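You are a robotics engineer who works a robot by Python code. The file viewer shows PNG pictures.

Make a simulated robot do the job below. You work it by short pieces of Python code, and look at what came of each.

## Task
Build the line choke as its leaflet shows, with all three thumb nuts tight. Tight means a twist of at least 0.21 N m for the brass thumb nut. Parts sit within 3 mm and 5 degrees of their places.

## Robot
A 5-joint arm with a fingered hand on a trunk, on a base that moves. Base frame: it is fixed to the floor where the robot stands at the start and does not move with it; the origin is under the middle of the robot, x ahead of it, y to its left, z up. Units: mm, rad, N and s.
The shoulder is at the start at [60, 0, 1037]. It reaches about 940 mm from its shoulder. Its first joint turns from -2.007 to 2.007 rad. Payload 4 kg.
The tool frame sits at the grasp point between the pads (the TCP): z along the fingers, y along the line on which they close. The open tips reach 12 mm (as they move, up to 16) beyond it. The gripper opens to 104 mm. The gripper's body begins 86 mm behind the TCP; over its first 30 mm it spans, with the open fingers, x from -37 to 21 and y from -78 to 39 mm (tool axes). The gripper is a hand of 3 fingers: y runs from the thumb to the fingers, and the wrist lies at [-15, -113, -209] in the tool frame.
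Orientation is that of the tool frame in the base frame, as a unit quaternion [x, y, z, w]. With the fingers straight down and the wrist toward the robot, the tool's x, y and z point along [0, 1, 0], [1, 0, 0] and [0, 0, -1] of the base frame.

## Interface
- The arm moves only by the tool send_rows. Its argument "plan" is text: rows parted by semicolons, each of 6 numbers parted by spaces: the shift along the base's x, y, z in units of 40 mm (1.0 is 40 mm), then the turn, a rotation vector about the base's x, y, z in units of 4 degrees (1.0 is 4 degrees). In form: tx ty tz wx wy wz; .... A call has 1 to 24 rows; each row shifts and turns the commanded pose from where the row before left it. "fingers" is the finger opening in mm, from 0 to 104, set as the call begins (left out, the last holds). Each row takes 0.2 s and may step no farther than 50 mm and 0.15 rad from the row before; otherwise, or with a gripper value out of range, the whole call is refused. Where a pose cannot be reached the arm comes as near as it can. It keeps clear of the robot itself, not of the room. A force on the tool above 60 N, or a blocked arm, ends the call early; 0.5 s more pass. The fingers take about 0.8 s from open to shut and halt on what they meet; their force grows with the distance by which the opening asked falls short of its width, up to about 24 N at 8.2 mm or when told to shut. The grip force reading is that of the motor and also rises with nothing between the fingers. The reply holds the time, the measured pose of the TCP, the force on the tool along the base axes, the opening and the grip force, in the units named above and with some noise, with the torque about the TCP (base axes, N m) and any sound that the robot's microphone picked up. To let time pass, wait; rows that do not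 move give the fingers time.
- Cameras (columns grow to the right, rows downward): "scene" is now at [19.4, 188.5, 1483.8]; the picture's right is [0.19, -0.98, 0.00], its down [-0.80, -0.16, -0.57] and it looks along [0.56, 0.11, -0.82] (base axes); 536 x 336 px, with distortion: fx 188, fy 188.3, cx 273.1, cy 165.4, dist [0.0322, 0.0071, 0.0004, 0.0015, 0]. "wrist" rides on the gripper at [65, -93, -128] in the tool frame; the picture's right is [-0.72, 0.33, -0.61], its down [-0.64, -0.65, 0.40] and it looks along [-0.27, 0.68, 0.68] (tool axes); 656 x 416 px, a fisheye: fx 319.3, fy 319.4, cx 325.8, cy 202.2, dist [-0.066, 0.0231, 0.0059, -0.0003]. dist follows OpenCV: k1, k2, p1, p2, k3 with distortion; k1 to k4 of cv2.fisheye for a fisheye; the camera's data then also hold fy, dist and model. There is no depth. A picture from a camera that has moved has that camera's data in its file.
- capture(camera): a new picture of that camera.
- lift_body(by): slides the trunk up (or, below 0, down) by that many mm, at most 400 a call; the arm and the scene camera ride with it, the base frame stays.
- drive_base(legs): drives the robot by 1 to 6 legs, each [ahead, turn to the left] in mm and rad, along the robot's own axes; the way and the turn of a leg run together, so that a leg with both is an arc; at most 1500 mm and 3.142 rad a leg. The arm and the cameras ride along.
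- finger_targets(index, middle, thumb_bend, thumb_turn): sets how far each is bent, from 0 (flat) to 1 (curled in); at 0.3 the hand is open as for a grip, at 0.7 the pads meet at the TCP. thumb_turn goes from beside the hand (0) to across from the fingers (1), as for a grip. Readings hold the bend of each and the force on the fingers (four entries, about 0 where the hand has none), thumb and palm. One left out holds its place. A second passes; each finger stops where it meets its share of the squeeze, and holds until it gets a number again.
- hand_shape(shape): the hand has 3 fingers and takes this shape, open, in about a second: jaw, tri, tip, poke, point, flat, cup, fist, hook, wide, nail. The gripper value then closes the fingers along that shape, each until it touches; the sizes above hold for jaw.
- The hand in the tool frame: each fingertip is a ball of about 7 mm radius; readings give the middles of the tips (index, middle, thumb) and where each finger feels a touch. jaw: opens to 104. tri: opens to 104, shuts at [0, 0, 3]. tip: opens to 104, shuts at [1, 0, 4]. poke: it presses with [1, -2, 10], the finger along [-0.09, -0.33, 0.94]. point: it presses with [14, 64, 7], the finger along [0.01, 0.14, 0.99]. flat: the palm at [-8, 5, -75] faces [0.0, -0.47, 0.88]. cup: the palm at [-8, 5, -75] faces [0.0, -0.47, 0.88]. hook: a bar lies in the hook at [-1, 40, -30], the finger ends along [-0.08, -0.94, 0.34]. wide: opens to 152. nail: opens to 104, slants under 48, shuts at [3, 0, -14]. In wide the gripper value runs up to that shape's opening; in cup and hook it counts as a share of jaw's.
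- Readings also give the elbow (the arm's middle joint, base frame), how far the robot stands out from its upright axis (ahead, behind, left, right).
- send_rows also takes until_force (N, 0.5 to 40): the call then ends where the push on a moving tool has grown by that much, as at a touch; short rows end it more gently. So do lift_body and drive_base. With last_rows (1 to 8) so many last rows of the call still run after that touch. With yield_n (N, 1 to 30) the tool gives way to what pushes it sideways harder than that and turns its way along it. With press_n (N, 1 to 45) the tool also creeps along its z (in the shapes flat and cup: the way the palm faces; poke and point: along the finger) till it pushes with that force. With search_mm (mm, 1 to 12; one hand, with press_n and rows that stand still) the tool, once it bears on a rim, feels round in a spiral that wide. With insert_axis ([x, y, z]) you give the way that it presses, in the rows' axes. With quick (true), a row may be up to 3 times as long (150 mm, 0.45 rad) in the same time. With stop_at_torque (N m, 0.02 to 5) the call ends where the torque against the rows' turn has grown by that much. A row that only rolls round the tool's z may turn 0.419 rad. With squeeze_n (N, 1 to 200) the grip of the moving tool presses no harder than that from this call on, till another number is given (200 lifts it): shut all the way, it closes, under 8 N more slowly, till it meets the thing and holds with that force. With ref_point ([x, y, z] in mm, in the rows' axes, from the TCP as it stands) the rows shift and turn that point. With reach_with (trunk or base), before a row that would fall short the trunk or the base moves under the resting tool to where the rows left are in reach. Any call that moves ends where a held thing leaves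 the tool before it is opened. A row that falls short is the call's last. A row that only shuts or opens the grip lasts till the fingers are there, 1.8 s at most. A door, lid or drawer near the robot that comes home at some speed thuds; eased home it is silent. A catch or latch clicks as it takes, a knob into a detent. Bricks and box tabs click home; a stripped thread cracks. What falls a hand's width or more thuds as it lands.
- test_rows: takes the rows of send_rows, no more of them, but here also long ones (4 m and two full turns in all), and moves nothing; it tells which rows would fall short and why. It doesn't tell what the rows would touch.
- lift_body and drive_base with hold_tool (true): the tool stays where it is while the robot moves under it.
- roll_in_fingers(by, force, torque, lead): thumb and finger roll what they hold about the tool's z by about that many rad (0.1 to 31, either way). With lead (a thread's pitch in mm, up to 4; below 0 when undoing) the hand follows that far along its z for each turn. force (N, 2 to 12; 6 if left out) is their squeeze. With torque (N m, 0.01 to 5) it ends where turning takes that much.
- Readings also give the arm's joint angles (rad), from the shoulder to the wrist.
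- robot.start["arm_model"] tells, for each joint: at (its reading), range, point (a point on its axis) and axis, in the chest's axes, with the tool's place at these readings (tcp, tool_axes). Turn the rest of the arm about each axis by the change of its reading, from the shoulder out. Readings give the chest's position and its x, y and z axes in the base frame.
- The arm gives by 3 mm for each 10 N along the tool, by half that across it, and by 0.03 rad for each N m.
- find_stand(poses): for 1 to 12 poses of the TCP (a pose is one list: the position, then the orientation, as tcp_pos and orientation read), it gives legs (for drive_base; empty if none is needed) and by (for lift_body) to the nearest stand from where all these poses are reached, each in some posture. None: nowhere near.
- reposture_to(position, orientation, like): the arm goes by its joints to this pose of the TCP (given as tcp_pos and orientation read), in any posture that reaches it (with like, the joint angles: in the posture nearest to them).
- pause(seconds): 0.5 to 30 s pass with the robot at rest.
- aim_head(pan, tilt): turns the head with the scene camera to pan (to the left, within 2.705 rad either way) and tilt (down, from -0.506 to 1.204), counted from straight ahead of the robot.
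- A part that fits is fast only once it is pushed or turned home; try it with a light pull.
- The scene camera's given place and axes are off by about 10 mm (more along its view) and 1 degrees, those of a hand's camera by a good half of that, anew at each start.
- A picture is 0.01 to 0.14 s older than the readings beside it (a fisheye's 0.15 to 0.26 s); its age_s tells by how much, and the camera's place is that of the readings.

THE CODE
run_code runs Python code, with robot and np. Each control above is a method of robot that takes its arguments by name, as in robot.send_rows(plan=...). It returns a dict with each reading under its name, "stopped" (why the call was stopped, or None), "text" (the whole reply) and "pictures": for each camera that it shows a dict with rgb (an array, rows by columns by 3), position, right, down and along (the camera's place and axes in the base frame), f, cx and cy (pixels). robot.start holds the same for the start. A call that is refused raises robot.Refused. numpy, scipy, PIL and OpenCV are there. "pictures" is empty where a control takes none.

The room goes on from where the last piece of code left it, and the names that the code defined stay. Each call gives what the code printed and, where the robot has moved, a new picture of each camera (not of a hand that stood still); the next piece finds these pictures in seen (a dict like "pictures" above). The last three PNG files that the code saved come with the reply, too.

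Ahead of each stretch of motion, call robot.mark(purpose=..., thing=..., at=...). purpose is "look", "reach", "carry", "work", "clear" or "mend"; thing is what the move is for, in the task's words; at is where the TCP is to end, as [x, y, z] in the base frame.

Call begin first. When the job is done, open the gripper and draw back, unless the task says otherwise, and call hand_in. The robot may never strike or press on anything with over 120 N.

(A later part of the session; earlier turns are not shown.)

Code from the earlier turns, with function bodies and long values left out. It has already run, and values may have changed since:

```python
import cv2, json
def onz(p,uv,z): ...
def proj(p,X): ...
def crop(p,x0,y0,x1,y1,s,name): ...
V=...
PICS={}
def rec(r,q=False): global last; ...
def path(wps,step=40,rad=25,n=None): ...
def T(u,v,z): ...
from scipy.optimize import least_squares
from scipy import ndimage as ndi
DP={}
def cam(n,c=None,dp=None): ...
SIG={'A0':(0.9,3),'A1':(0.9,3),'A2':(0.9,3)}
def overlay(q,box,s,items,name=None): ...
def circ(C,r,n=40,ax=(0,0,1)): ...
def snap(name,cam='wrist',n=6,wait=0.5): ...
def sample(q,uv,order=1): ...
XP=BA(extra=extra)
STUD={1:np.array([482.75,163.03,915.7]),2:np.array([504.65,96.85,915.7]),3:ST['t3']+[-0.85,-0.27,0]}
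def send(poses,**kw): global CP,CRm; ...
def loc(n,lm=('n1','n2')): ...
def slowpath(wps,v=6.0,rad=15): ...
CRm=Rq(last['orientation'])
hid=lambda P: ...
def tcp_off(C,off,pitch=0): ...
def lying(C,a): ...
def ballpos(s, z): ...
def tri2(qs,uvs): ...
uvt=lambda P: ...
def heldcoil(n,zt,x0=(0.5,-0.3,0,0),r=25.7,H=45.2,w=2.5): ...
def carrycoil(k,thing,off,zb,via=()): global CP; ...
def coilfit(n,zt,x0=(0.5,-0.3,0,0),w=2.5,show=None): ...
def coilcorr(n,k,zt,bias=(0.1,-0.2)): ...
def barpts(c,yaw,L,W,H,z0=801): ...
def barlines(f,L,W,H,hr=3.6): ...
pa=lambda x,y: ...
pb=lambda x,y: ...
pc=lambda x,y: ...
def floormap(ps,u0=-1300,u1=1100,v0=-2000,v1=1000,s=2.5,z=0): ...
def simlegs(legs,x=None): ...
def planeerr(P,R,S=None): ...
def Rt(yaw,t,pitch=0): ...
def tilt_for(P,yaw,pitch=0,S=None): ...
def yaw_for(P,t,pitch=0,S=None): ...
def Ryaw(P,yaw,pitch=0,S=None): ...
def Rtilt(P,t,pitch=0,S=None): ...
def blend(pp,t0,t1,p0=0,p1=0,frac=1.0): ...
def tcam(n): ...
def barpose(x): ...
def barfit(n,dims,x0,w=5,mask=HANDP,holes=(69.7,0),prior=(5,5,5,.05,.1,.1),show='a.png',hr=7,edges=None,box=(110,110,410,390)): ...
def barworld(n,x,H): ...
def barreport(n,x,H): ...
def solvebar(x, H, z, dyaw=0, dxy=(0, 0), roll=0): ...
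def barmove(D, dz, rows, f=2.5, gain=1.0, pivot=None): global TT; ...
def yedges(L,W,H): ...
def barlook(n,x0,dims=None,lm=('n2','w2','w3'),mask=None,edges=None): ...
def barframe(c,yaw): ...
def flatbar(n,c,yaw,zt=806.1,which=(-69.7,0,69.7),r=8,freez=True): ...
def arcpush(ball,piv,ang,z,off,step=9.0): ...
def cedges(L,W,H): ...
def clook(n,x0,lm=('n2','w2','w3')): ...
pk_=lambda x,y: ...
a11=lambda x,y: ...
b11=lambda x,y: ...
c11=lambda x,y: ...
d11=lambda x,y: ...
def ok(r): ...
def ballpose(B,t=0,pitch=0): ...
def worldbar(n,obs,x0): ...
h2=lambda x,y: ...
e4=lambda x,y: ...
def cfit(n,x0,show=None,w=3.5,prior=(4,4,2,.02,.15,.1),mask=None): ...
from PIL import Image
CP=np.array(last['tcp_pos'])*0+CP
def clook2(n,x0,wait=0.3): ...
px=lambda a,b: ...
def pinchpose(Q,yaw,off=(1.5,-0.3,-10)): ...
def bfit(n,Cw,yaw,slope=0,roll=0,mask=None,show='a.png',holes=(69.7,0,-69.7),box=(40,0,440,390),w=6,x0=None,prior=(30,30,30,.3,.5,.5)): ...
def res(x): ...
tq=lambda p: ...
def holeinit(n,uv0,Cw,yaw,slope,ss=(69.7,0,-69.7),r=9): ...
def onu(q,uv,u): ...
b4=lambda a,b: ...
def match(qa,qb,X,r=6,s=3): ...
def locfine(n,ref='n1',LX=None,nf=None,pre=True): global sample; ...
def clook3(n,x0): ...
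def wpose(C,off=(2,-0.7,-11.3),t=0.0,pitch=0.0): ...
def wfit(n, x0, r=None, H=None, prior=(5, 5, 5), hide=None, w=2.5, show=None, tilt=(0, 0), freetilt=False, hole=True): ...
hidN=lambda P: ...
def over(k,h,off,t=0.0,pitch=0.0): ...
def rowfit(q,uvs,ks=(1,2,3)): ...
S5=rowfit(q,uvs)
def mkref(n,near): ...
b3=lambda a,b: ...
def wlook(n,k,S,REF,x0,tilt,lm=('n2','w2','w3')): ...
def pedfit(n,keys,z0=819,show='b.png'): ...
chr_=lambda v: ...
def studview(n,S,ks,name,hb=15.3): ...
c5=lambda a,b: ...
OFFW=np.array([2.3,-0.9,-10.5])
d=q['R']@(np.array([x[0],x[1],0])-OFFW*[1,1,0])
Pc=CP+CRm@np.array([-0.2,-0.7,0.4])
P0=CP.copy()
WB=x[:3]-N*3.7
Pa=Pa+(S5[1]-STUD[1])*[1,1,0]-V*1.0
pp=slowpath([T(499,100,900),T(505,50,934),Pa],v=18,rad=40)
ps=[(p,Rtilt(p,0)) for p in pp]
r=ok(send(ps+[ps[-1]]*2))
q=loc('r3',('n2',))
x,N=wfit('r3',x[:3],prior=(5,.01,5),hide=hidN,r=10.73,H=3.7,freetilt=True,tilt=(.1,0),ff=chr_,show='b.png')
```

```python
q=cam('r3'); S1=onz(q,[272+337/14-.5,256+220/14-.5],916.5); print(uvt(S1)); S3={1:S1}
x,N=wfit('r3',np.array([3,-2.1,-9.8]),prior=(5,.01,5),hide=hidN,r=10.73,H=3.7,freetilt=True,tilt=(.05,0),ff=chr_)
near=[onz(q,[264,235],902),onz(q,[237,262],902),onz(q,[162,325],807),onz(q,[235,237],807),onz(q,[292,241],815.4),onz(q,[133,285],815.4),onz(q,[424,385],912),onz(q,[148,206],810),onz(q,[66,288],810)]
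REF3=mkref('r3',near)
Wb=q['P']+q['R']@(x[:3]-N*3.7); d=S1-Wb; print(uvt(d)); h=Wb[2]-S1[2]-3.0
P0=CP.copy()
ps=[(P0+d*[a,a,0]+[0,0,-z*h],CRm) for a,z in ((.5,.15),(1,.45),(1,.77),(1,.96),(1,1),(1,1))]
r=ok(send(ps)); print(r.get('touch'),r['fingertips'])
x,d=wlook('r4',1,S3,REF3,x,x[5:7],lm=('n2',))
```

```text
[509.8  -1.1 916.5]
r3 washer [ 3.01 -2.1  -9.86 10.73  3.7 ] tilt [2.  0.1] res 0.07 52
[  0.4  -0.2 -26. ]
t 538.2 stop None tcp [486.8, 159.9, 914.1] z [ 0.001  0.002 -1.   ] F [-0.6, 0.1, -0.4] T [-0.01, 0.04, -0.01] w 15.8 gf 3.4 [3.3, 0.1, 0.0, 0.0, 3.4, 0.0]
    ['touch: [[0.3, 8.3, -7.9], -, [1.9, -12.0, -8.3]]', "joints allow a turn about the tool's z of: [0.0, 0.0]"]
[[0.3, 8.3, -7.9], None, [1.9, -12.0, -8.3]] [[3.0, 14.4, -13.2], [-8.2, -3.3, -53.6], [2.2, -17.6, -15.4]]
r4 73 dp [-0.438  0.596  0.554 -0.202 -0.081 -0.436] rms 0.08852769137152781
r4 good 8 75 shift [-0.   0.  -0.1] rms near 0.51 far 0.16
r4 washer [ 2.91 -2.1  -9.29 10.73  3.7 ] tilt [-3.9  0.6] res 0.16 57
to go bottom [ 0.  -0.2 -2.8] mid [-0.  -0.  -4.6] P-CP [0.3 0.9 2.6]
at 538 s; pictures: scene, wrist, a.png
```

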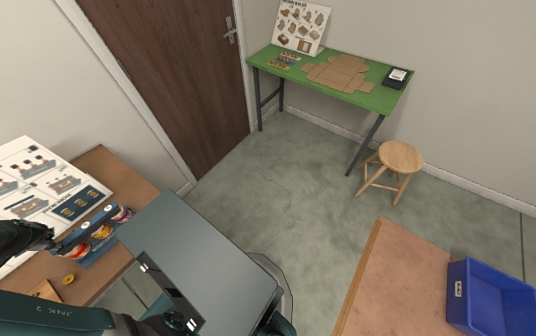

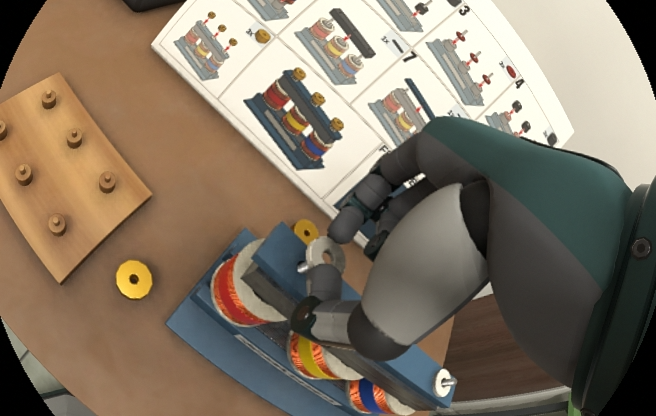

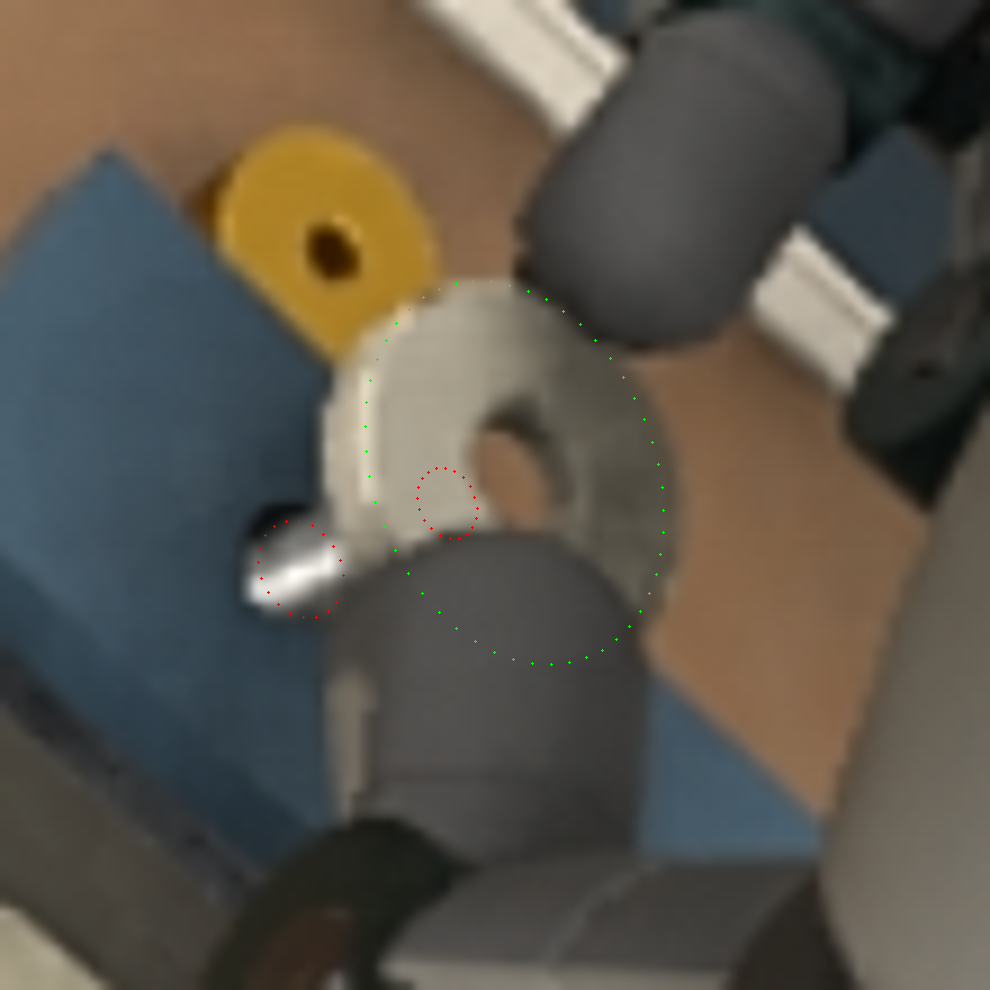

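```python
P0=CP.copy()
r=send([(P0+[0,0,-z],CRm) for z in (1.8,3.8,6,8)]); print(r.get('touch'),r['fingertips'])
snap('r5',n=3,wait=0); crop(PICS['r5'],270,205,380,315,9,'a.png')
```

```text
t 539.5 stop None tcp [485.3, 160.6, 903.4] z [ 0.001  0.002 -1.   ] F [0.4, -0.1, 0.5] T [0.03, -0.03, -0.01] w 15.7 gf 0.0 [0.1, 0.0, 0.0, 0.0, 0.1, 0.0]
    ["joints allow a turn about the tool's z of: [0.0, 0.0]"]
None [[3.0, 12.5, -14.0], [-8.2, -3.3, -53.6], [2.2, -16.8, -14.3]]
at 539 s; pictures: scene, wrist, a.png
```

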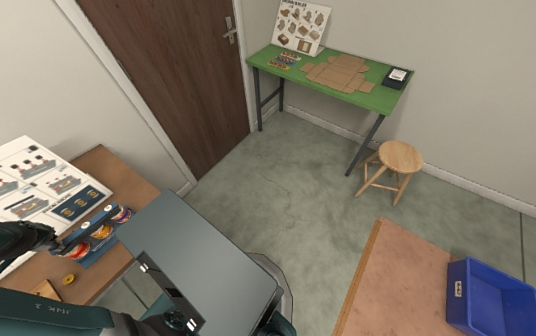

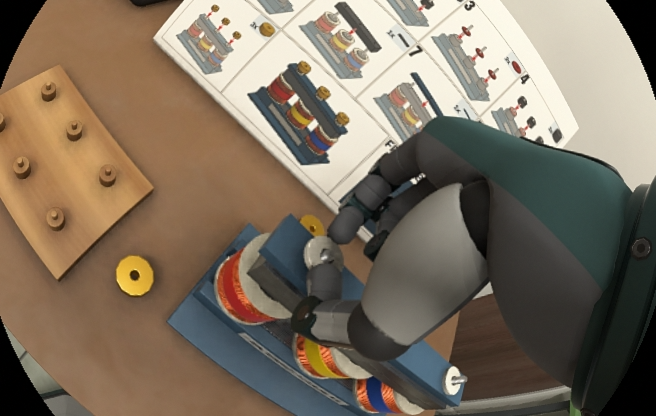

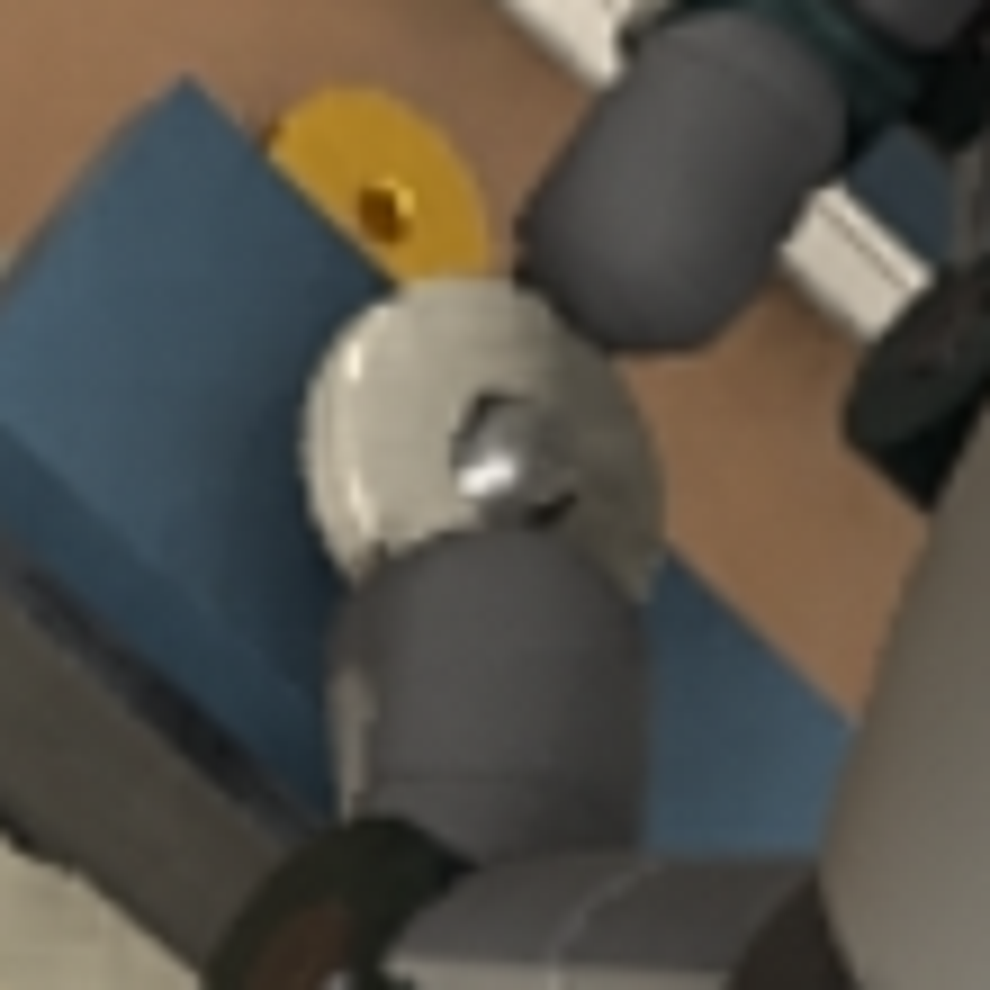

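```python
ims=[]
for n,box in (('n3',(465,30,520,70)),('n2',(420,50,475,90)),('n4',(425,38,480,78))):
    ims.append(np.array(Image.fromarray(PICS[n]['rgb'][box[1]:box[3],box[0]:box[2]]).resize((550,400),Image.BICUBIC)))
Image.fromarray(np.hstack(ims)).save('a.png')
crop(PICS['r1'],325,0,525,150,7,'b.png')
q=cam('n3'); zz=np.arange(897,915,0.05); S=STUD[3]; uvs=proj(q,np.c_[np.full(len(zz),S[0]),np.full(len(zz),S[1]),zz]); print(uvs[0],uvs[-1])
crop(PICS['r3'],140,0,380,190,6,'c.png')
```

```text
[475.668  54.05 ] [506.116  43.138]
at 539 s; pictures: a.png, b.png, c.png
```

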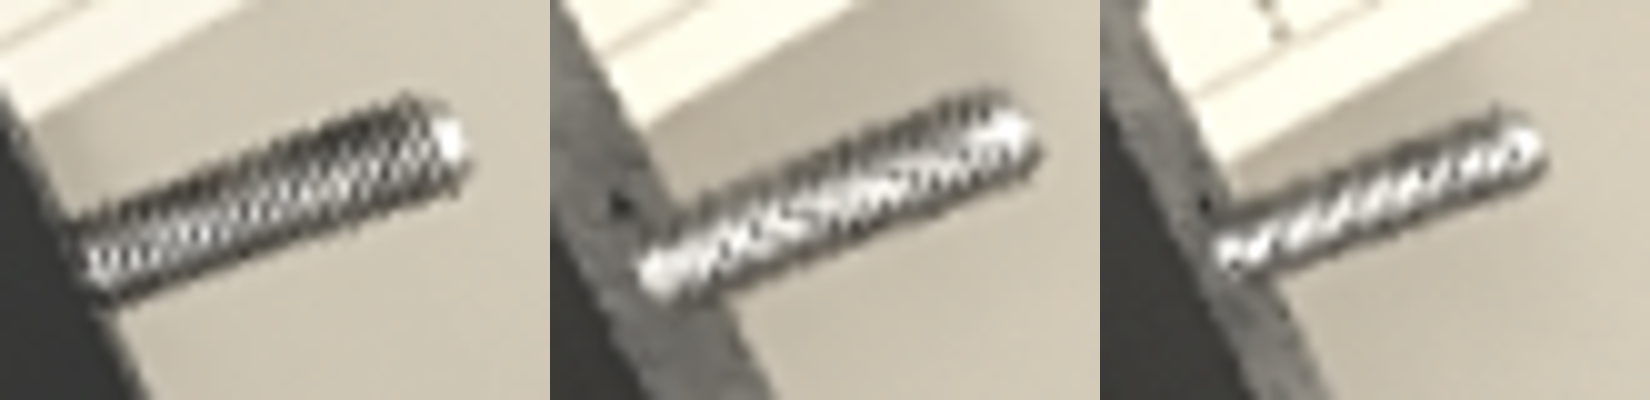

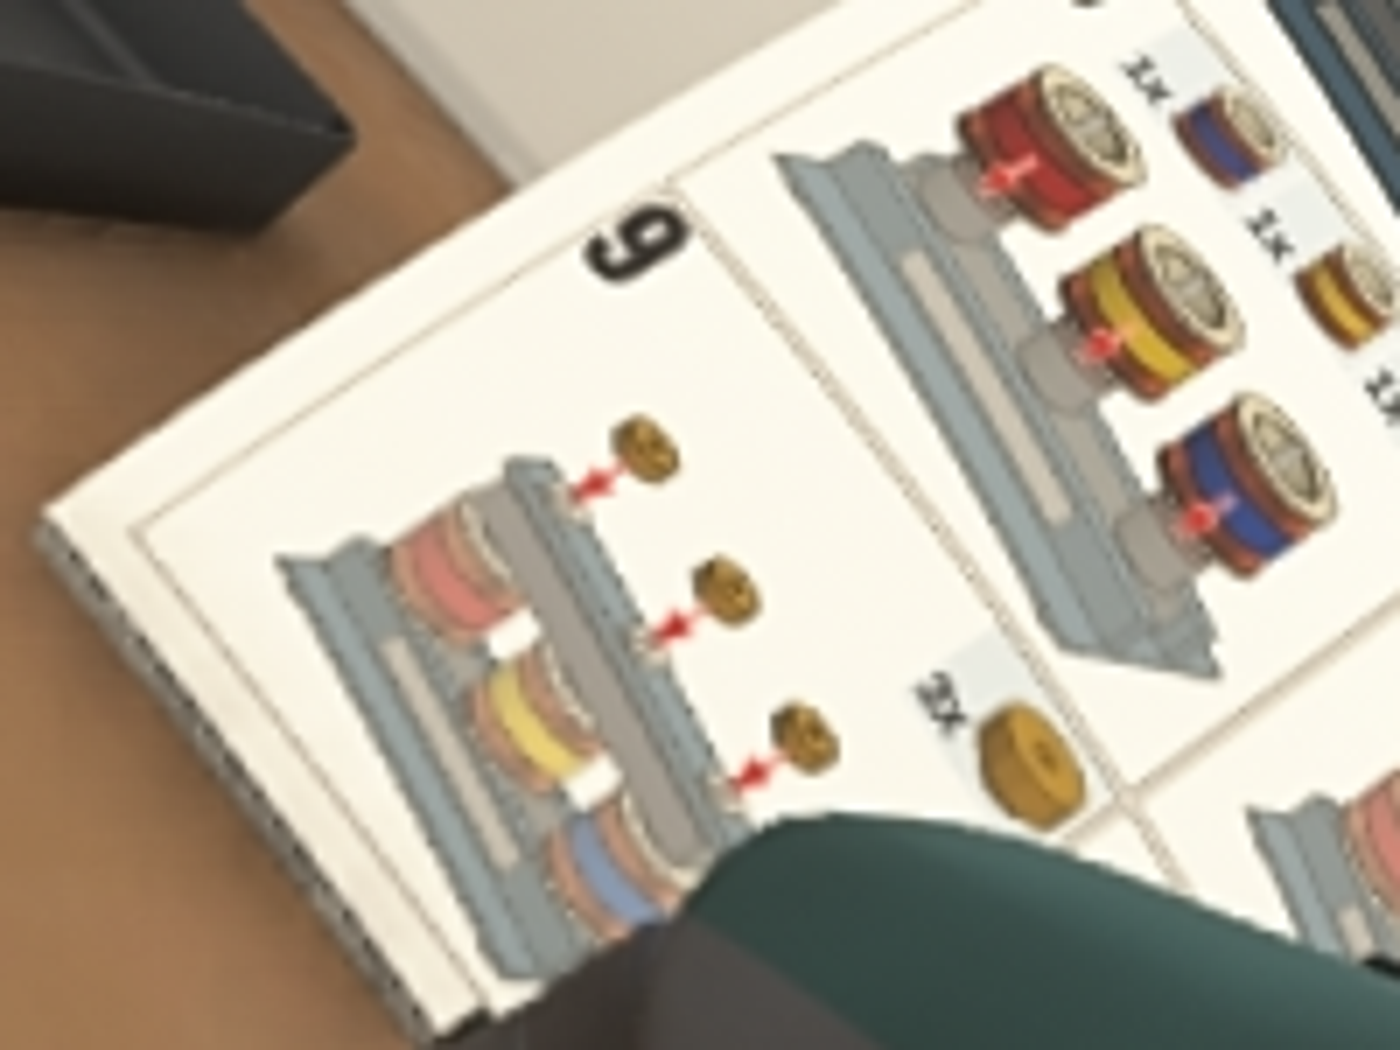

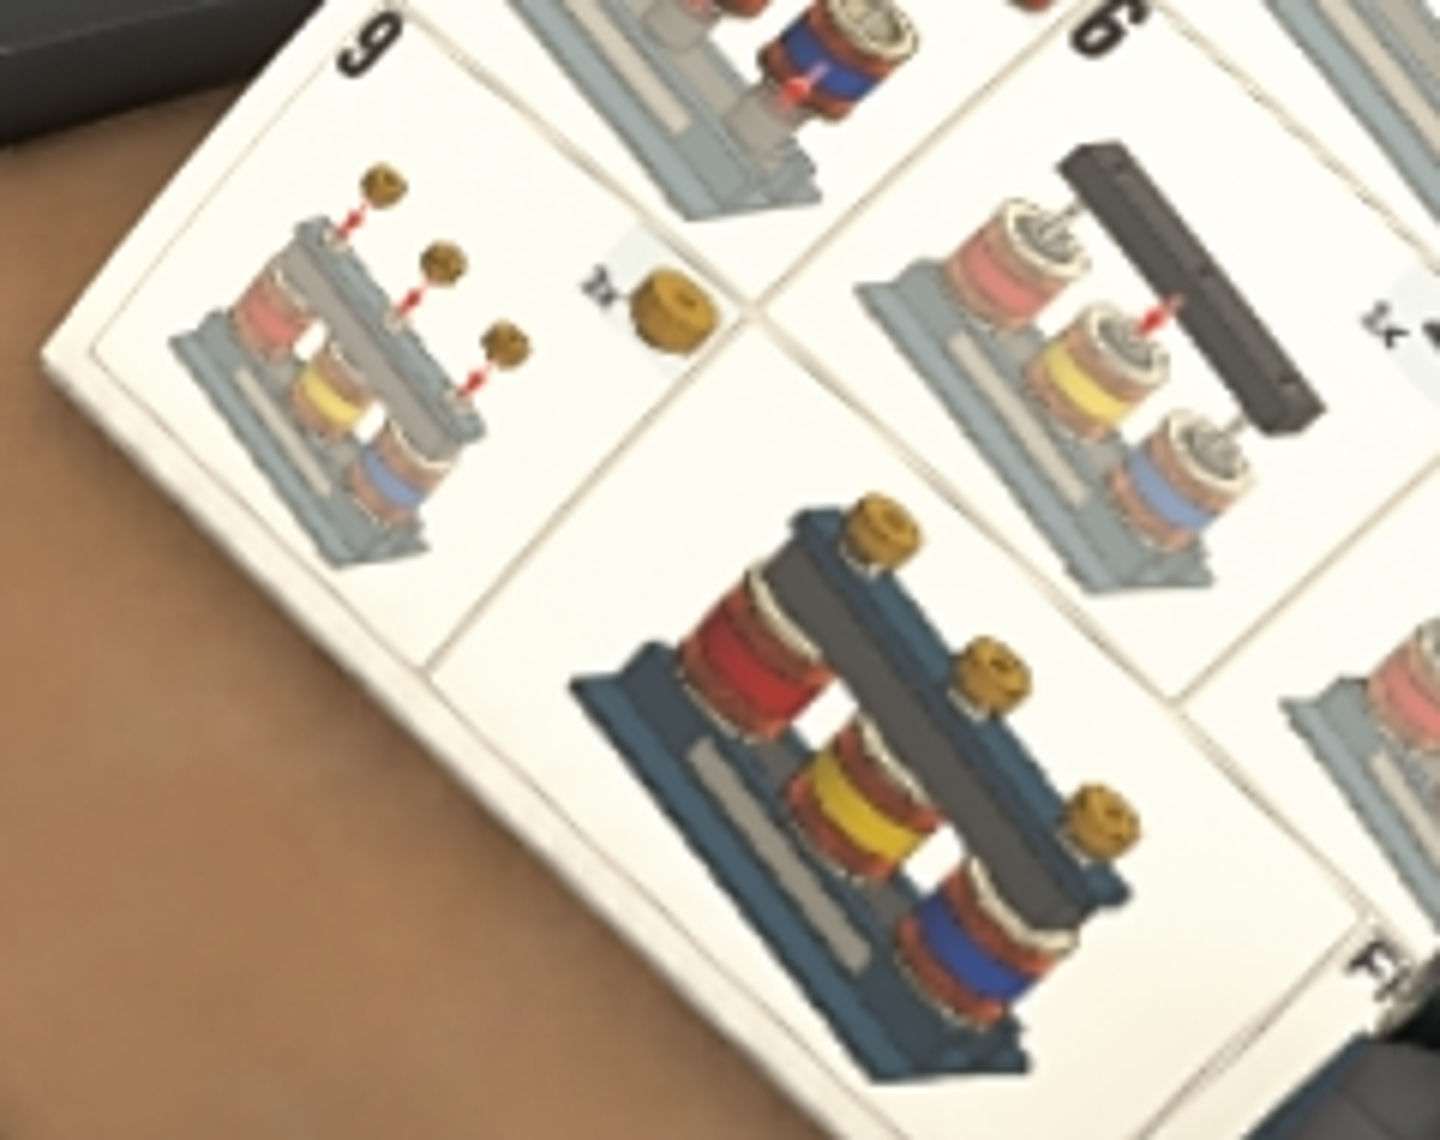

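```python
robot.mark(purpose='clear',thing='white washer',at=(CP+[0,0,22]).round().tolist())
P0=CP.copy()
r=send([(P0+[0,0,z],CRm) for z in (0,1,6,15,22)],fingers=31)
snap('r6',n=3,wait=0); crop(PICS['r6'],250,205,380,335,8,'b.png')
N2=XP['n2'].copy()
def npose(C,off,t=0.0,pitch=0.0):
    P=C.copy()
    for _ in range(3): R=Rtilt(P,t,pitch); P=C-R@np.array(off)
    return P,R
Pn,Rn=npose(N2,(1,0,-2)); print(uvt(Pn))
robot.mark(purpose='reach',thing='brass thumb nut',at=Pn.round().tolist())
pp=path([T(495,35,932),T(466,66,905),Pn+[0,0,34]],step=26,rad=30); print([uvt(p).tolist() for p in pp])
r=ok(send([(p,Rtilt(p,0)) for p in pp]))
r=rec(robot.hand_shape(shape='tip')); print(r['fingertips'])
SIG['s0']=(1.5,4.0); q=loc('s0',('n2',)); print(uvt(q['P']))
overlay(q,(230,200,370,340),7,[(circ(N2,13.5,48),(0,255,0)),(circ(N2-[0,0,11],13.5,48),(255,0,0))],'a.png')
```

```text
t 541.5 stop None tcp [483.7, 160.2, 924.7] z [ 0.002  0.003 -1.   ] F [-0.2, -0.2, -0.1] T [-0.01, 0.0, -0.02] w 30.5 gf 0.1 [0.0, 0.1, 0.1, 0.0, 0.0, 0.0]
    ["joints allow a turn about the tool's z of: [0.0, 0.0]"]
[461.8  64.3 813.5]
[[507.6, 5.4, 926.8], [498.4, 25.5, 929.1], [486.6, 43.4, 923.6], [474.3, 57.0, 911.1], [466.3, 64.2, 891.8], [463.5, 65.0, 869.7], [462.4, 64.5, 854.9], [461.8, 64.3, 847.5]]
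t 543.5 stop None tcp [416.0, 208.9, 849.5] z [ 0.003  0.001 -1.   ] F [0.4, -0.6, 0.4] T [0.0, 0.01, -0.03] w 30.5 gf 0.1 [0.0, 0.1, 0.0, 0.0, 0.0, 0.0]
    ["joints allow a turn about the tool's z of: [0.0, 0.0]"]
t 544.4 stop None tcp [416.1, 208.8, 850.0] z [ 0.003  0.001 -1.   ] F [0.9, 0.3, 0.0] T [0.01, 0.0, 0.01] w 94.6 gf 0.0 [0.1, 0.0, 0.1, 0.1, 0.0, 0.0]
[[-0.4, 56.2, 4.3], [-9.4, -3.5, -48.4], [0.9, -58.2, 1.9]]
s0 55 dp [ 0.034  0.028 -0.018 -0.458  0.046  0.84 ] rms 0.13514894254645643
[461.9  63.9 849.1]
at 545 s; pictures: scene, wrist, b.png, a.png
```

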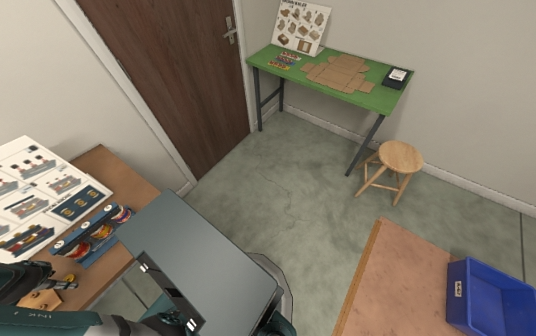

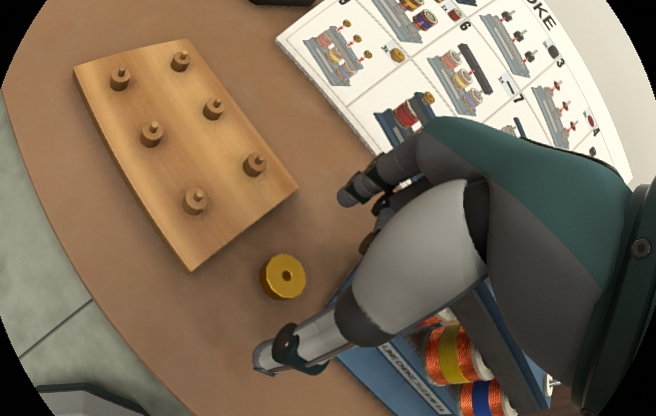

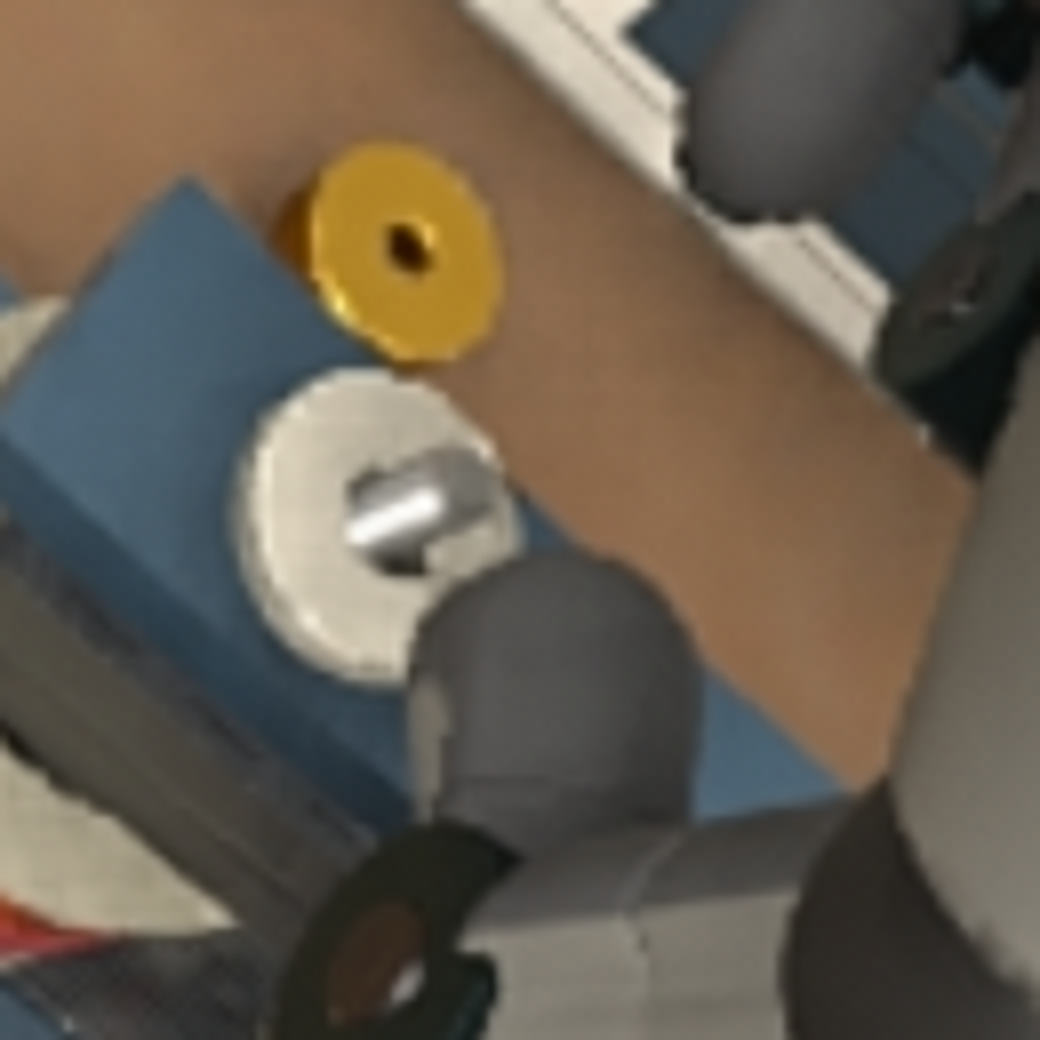

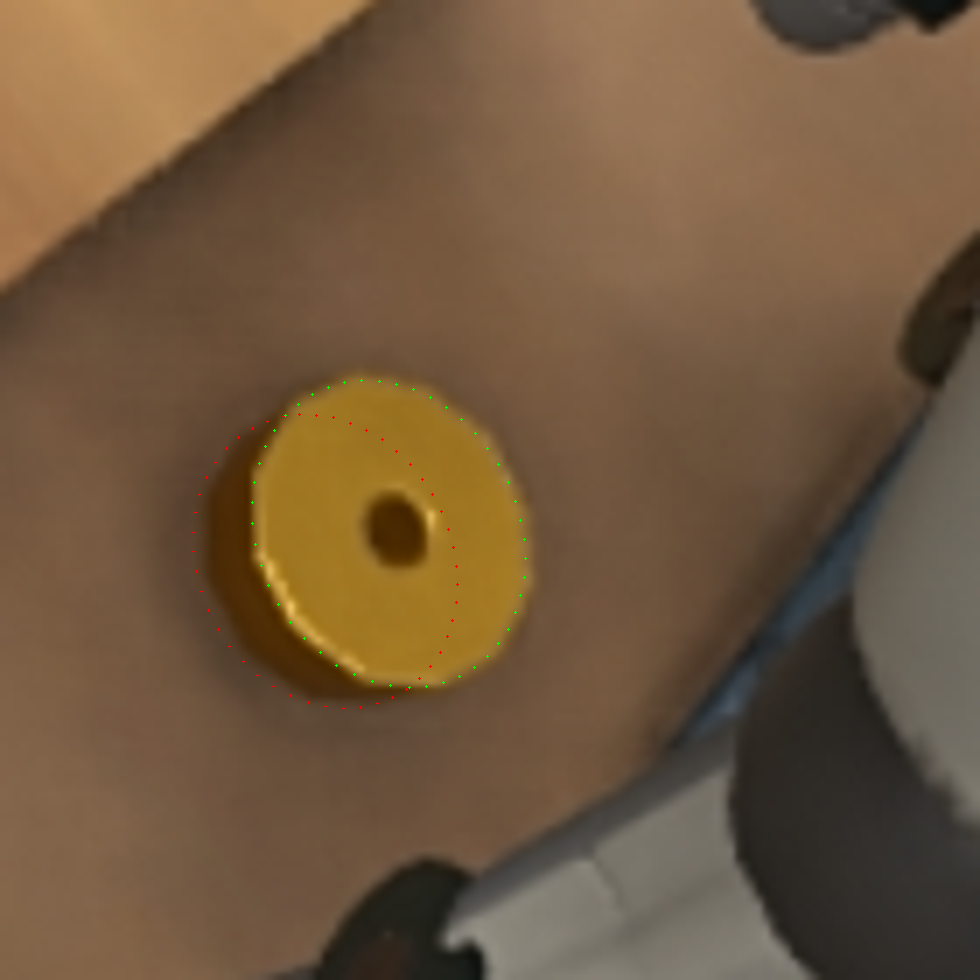

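```python
Pn,Rn=npose(N2,(0.8,-0.8,-1.2)); P0=CP.copy(); Pn=Pn-[0,0,1.0]
r=ok(send([(np.r_[(P0+(Pn-P0)*a)[:2],Pn[2]+z],Rn) for a,z in ((.3,32),(.6,27),(1,19),(1,11),(1,4.5),(1,1),(1,0),(1,0))],fingers=38)); print(r.get('touch'),r['fingertips'])
SIG['s1']=(1.5,4.0); q=loc('s1',('n2',)); print(uvt(q['P']),'nut in tool',q['R'].T@(N2-q['P']))
overlay(q,(250,190,390,330),7,[(circ(N2,13.5,48),(0,255,0)),(circ(N2-[0,0,9],13.5,48),(255,0,0))],'a.png')
```

```text
t 546.4 stop None tcp [416.9, 209.3, 814.1] z [ 0.001  0.002 -1.   ] F [-0.3, -0.1, -0.5] T [0.02, 0.01, 0.03] w 38.7 gf 0.0 [0.1, 0.0, 0.1, 0.0, 0.1, 0.1]
    ["joints allow a turn about the tool's z of: [0.0, 0.0]"]
None [[0.3, 26.1, 3.4], [-8.8, -2.6, -47.7], [-0.7, -27.0, 2.3]]
s1 58 dp [ 0.299  0.644  1.101 -0.369 -1.548  2.035] rms 0.16209607701953754
[462.   64.7 815. ] nut in tool [ 0.641 -0.256 -0.496]
at 546 s; pictures: scene, wrist, a.png
```

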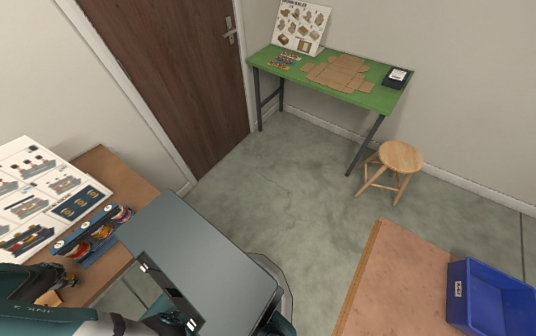

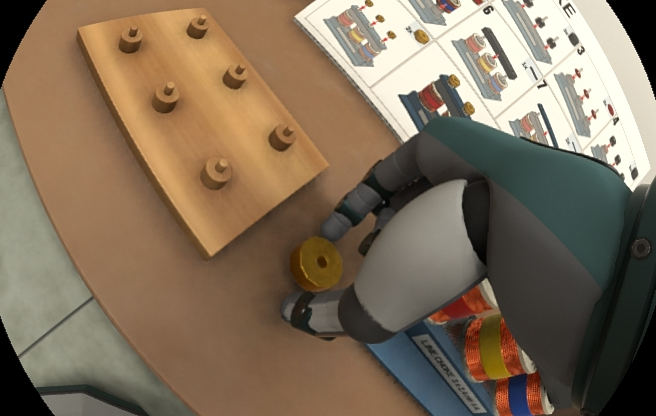

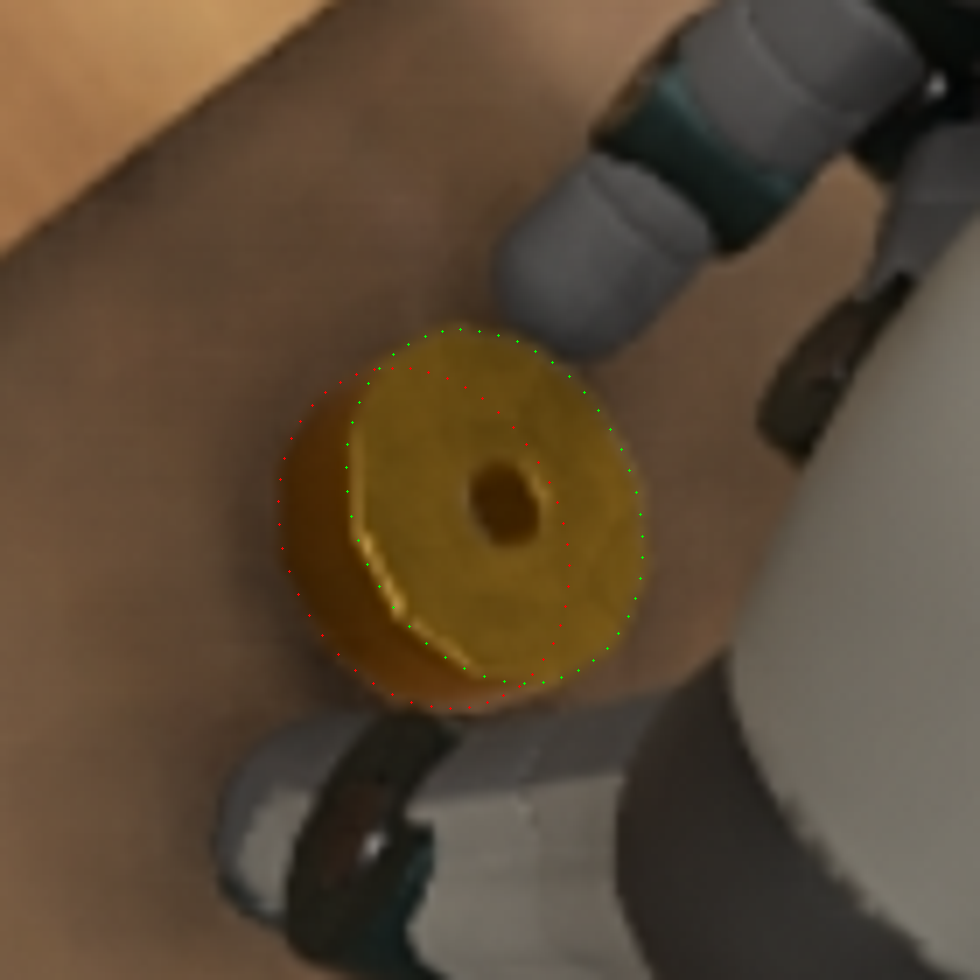

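```python
Pc=CP+CRm@np.array([0.6,0.3,1.0])
r=ok(send([(Pc,CRm)]*6,fingers=19,squeeze_n=9)); print(r.get('touch'),r['fingertips'])
assert r['finger forces'][0]>3 and r['finger forces'][4]>3
robot.mark(purpose='carry',thing='brass thumb nut',at=(STUD[1]+[0,0,14]).round().tolist())
P0=CP.copy()
r=ok(send([(P0+[0,0,z],CRm) for z in (2,8,18,30)])); print(r.get('touch'),r['fingertips'])
snap('s2',n=4,wait=0); DP['s2']=np.zeros(6); crop(PICS['s2'],250,190,390,330,7,'a.png')
```

```text
t 548.1 stop None tcp [415.2, 209.9, 813.8] z [ 0.  0. -1.] F [0.1, -1.2, -0.8] T [0.0, -0.02, 0.02] w 22.1 gf 8.8 [7.8, 0.0, 0.0, 0.0, 8.0, 0.0]
    ['mean force: [0.05, -0.11, -0.18]', 'touch: [[-0.3, 13.0, 3.9], -, [-0.2, -15.7, 3.0]]', "joints allow a turn about the tool's z of: [0.0, 0.0]"]
[[-0.3, 13.0, 3.9], None, [-0.2, -15.7, 3.0]] [[0.2, 16.9, 3.3], [-8.2, -3.1, -54.4], [-0.1, -20.4, 2.2]]
t 549.4 stop None tcp [417.0, 210.9, 843.4] z [ 0.  0. -1.] F [0.4, 0.4, -1.1] T [-0.02, -0.03, 0.0] w 21.7 gf 7.8 [7.8, 0.0, 0.0, 0.0, 7.7, 0.0]
    ['touch: [[-0.2, 12.5, 4.1], -, [0.0, -14.1, 3.0]]', "joints allow a turn about the tool's z of: [0.0, 0.0]"]
[[-0.2, 12.5, 4.1], None, [0.0, -14.1, 3.0]] [[0.2, 16.9, 3.3], [-9.7, -3.2, -58.4], [-0.1, -20.4, 2.2]]
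at 549 s; pictures: scene, wrist, a.png
```

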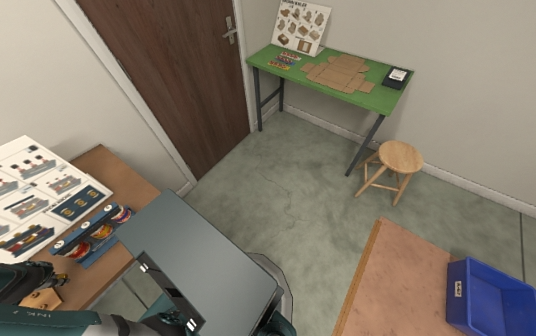

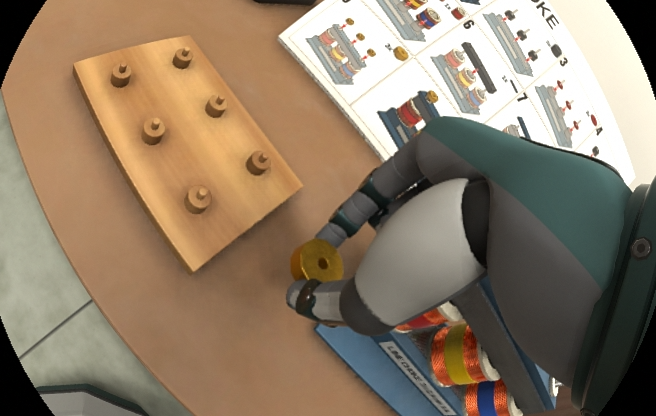

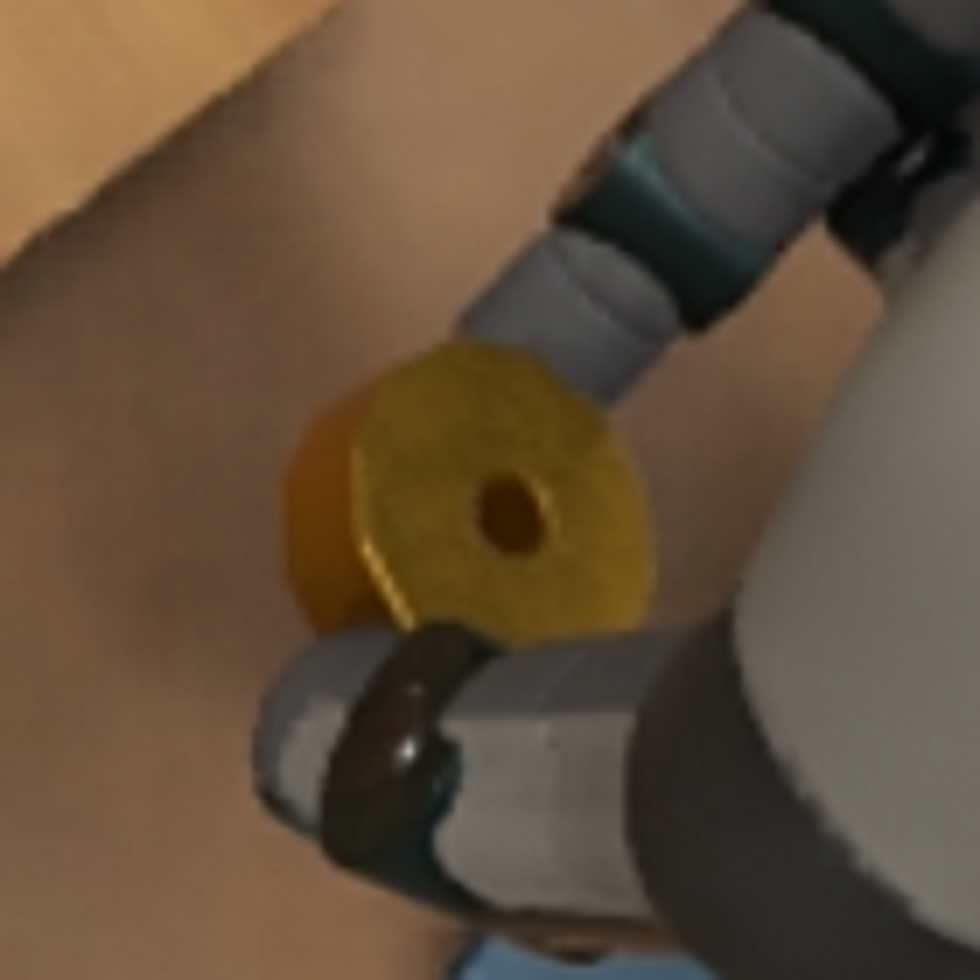

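```python
TIPP=np.array([[283,312],[286,290],[297,279],[312,277],[322,280],[348,277],[355,262],[400,180],[656,100],[656,416],[340,340]],np.int32)
IDXP=np.array([[313,238],[330,213],[385,160],[400,190],[345,245],[336,250],[326,238]],np.int32)
def nfit(n,x0,R=13.85,H=9.3,free=(0,0),prior=(5,5,5),tprior=.1,mask=True,w=3,show=None,phis=None,verbose=True):
    qt=tcam(n); up=cam(n)['R'].T@np.array([0,0,1.]); best=None
    def geo(x):
        N=up+np.r_[x[4:6],0]; N/=np.linalg.norm(N); a=np.cross([0,1,0],N); a/=np.linalg.norm(a); b=np.cross(N,a)
        th=x[3]+np.arange(13)*np.pi/6; Vv=x[6]*(np.cos(th)[:,None]*a+np.sin(th)[:,None]*b)
        s=np.linspace(.15,.85,6); Pt=(Vv[:-1,None]*(1-s)[None,:,None]+Vv[1:,None]*s[None,:,None]).reshape(-1,3)
        nm=np.repeat((Vv[:-1]+Vv[1:]),6,0); nm/=np.linalg.norm(nm,axis=1)[:,None]; tg=np.cross(N,nm)
        return N,Pt,nm,tg
    for ph in (phis if phis is not None else np.radians([0,7.5,15,22.5])):
        x=np.r_[x0[:3],ph,(x0[4:6] if len(x0)>5 else [0,0]),R,H]; xi=x.copy(); ww=w
        for it in range(4):
            N,Pt,nm,tg=geo(x); near=((qt['position']-x[:3]-Pt)*nm).sum(1)>0
            idx=np.r_[np.arange(72),np.where(near)[0]]; dep=np.r_[np.where(near,0.03,0.0),np.ones(near.sum())]
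            X=x[:3]+Pt[idx]-dep[:,None]*x[7]*N; uv=proj(qt,X); t2=proj(qt,X+tg[idx]*.3)-uv; t2/=np.linalg.norm(t2,axis=1)[:,None]; n2=t2[:,::-1]*[1,-1]
            tt=np.linspace(-ww,ww,31); v=sample(qt,uv[:,None]+tt[None,:,None]*n2[:,None],1); v=np.minimum(v,[150,125,255]); f=np.stack([v[...,0]-v[...,2]*1.6,v[...,1]],-1)
            g=np.linalg.norm(ndi.gaussian_filter1d(f,2,axis=1,order=1,mode='nearest'),axis=2); j=g.argmax(1); jj=np.clip(j,1,29); i=np.arange(len(X))
            a_,b_,c_=g[i,jj-1],g[i,jj],g[i,jj+1]; off=(jj+(a_-c_)/2/(a_-2*b_+c_-1e-9)-15)*(tt[1]-tt[0])
            okk=(j>1)&(j<29)&(b_>3*(tt[1]-tt[0]))
            if mask is True: okk&=np.array([cv2.pointPolygonTest(TIPP,(float(a),float(b)),True)<-2 for a,b in uv])
            elif mask is not False: okk&=~mask(uv)
            wt=np.where(near[idx]&(dep<.5),0.3,1.0)[okk]; Pm=(uv+off[:,None]*n2)[okk]; nn=n2[okk]; ii=idx[okk]; dd=dep[okk]
            def res(x):
                N,Pt,_,_=geo(x); return np.r_[((proj(qt,x[:3]+Pt[ii]-dd[:,None]*x[7]*N)-Pm)*nn).sum(1)*wt,(x[:3]-xi[:3])/np.array(prior)*.3,(x[4:6]-xi[4:6])/tprior*.3,(x[6:8]-xi[6:8])*np.where(free,.01,30)]
            s=least_squares(res,x,loss='soft_l1',f_scale=.25); x=s.x; ww=max(1.6,ww*.75)
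        c=s.cost/len(s.fun)
        if best is None or c<best[0]: best=(c,x.copy(),np.median(np.abs(s.fun)),okk.sum())
    x=best[1]; N,Pt,_,_=geo(x)
    if verbose: print(n,'nut',np.round(x[:3],2),'phase %.1f'%(np.degrees(x[3])%30),'tilt',np.round(np.degrees(x[4:6]),1),'R,H',np.round(x[6:],2),'res %.2f'%best[2],best[3])
    if show:
        c=proj(qt,x[:3]).round().astype(int); overlay(qt,(c[0]-50,c[1]-45,c[0]+40,c[1]+45),10,[(x[:3]+Pt,(0,255,0)),(x[:3]+Pt-x[7]*N,(255,0,0)),(circ(x[:3],3.0,20,N),(255,0,255))],show)
    return x,N
q=cam('s1'); x1,N=nfit('s1',q['R'].T@(N2-q['P']),free=(1,1),prior=(5,5,.01),tprior=.001,mask=lambda uv:uv[:,1]>289,show='a.png')
q=cam('s0'); x0_,N=nfit('s0',q['R'].T@(N2-q['P']),free=(1,1),prior=(5,5,.01),tprior=.001,mask=False)
NR,NH=x1[6],x1[7]
x,N=nfit('s2',np.array([0,-1.6,-1.5]),NR,NH,show='b.png')
x,N=nfit('s2',np.array([0,-1.6,-1.5]),NR,NH,prior=(5,.01,5))
```

```text
s1 nut [ 0.6  -0.26 -0.5 ] phase 15.4 tilt [-0.  0.] R,H [13.87  8.92] res 0.14 96
s0 nut [ 1.27  0.23 33.56] phase 14.8 tilt [-0. -0.] R,H [13.9   9.25] res 0.10 102
s2 nut [ 0.55 -2.12 -2.32] phase 16.2 tilt [-1.   1.1] R,H [13.87  8.92] res 0.12 63
s2 nut [ 0.31 -1.6  -1.64] phase 15.6 tilt [-0.5  0.8] R,H [13.87  8.92] res 0.11 63
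at 549 s; pictures: a.png, b.png
```

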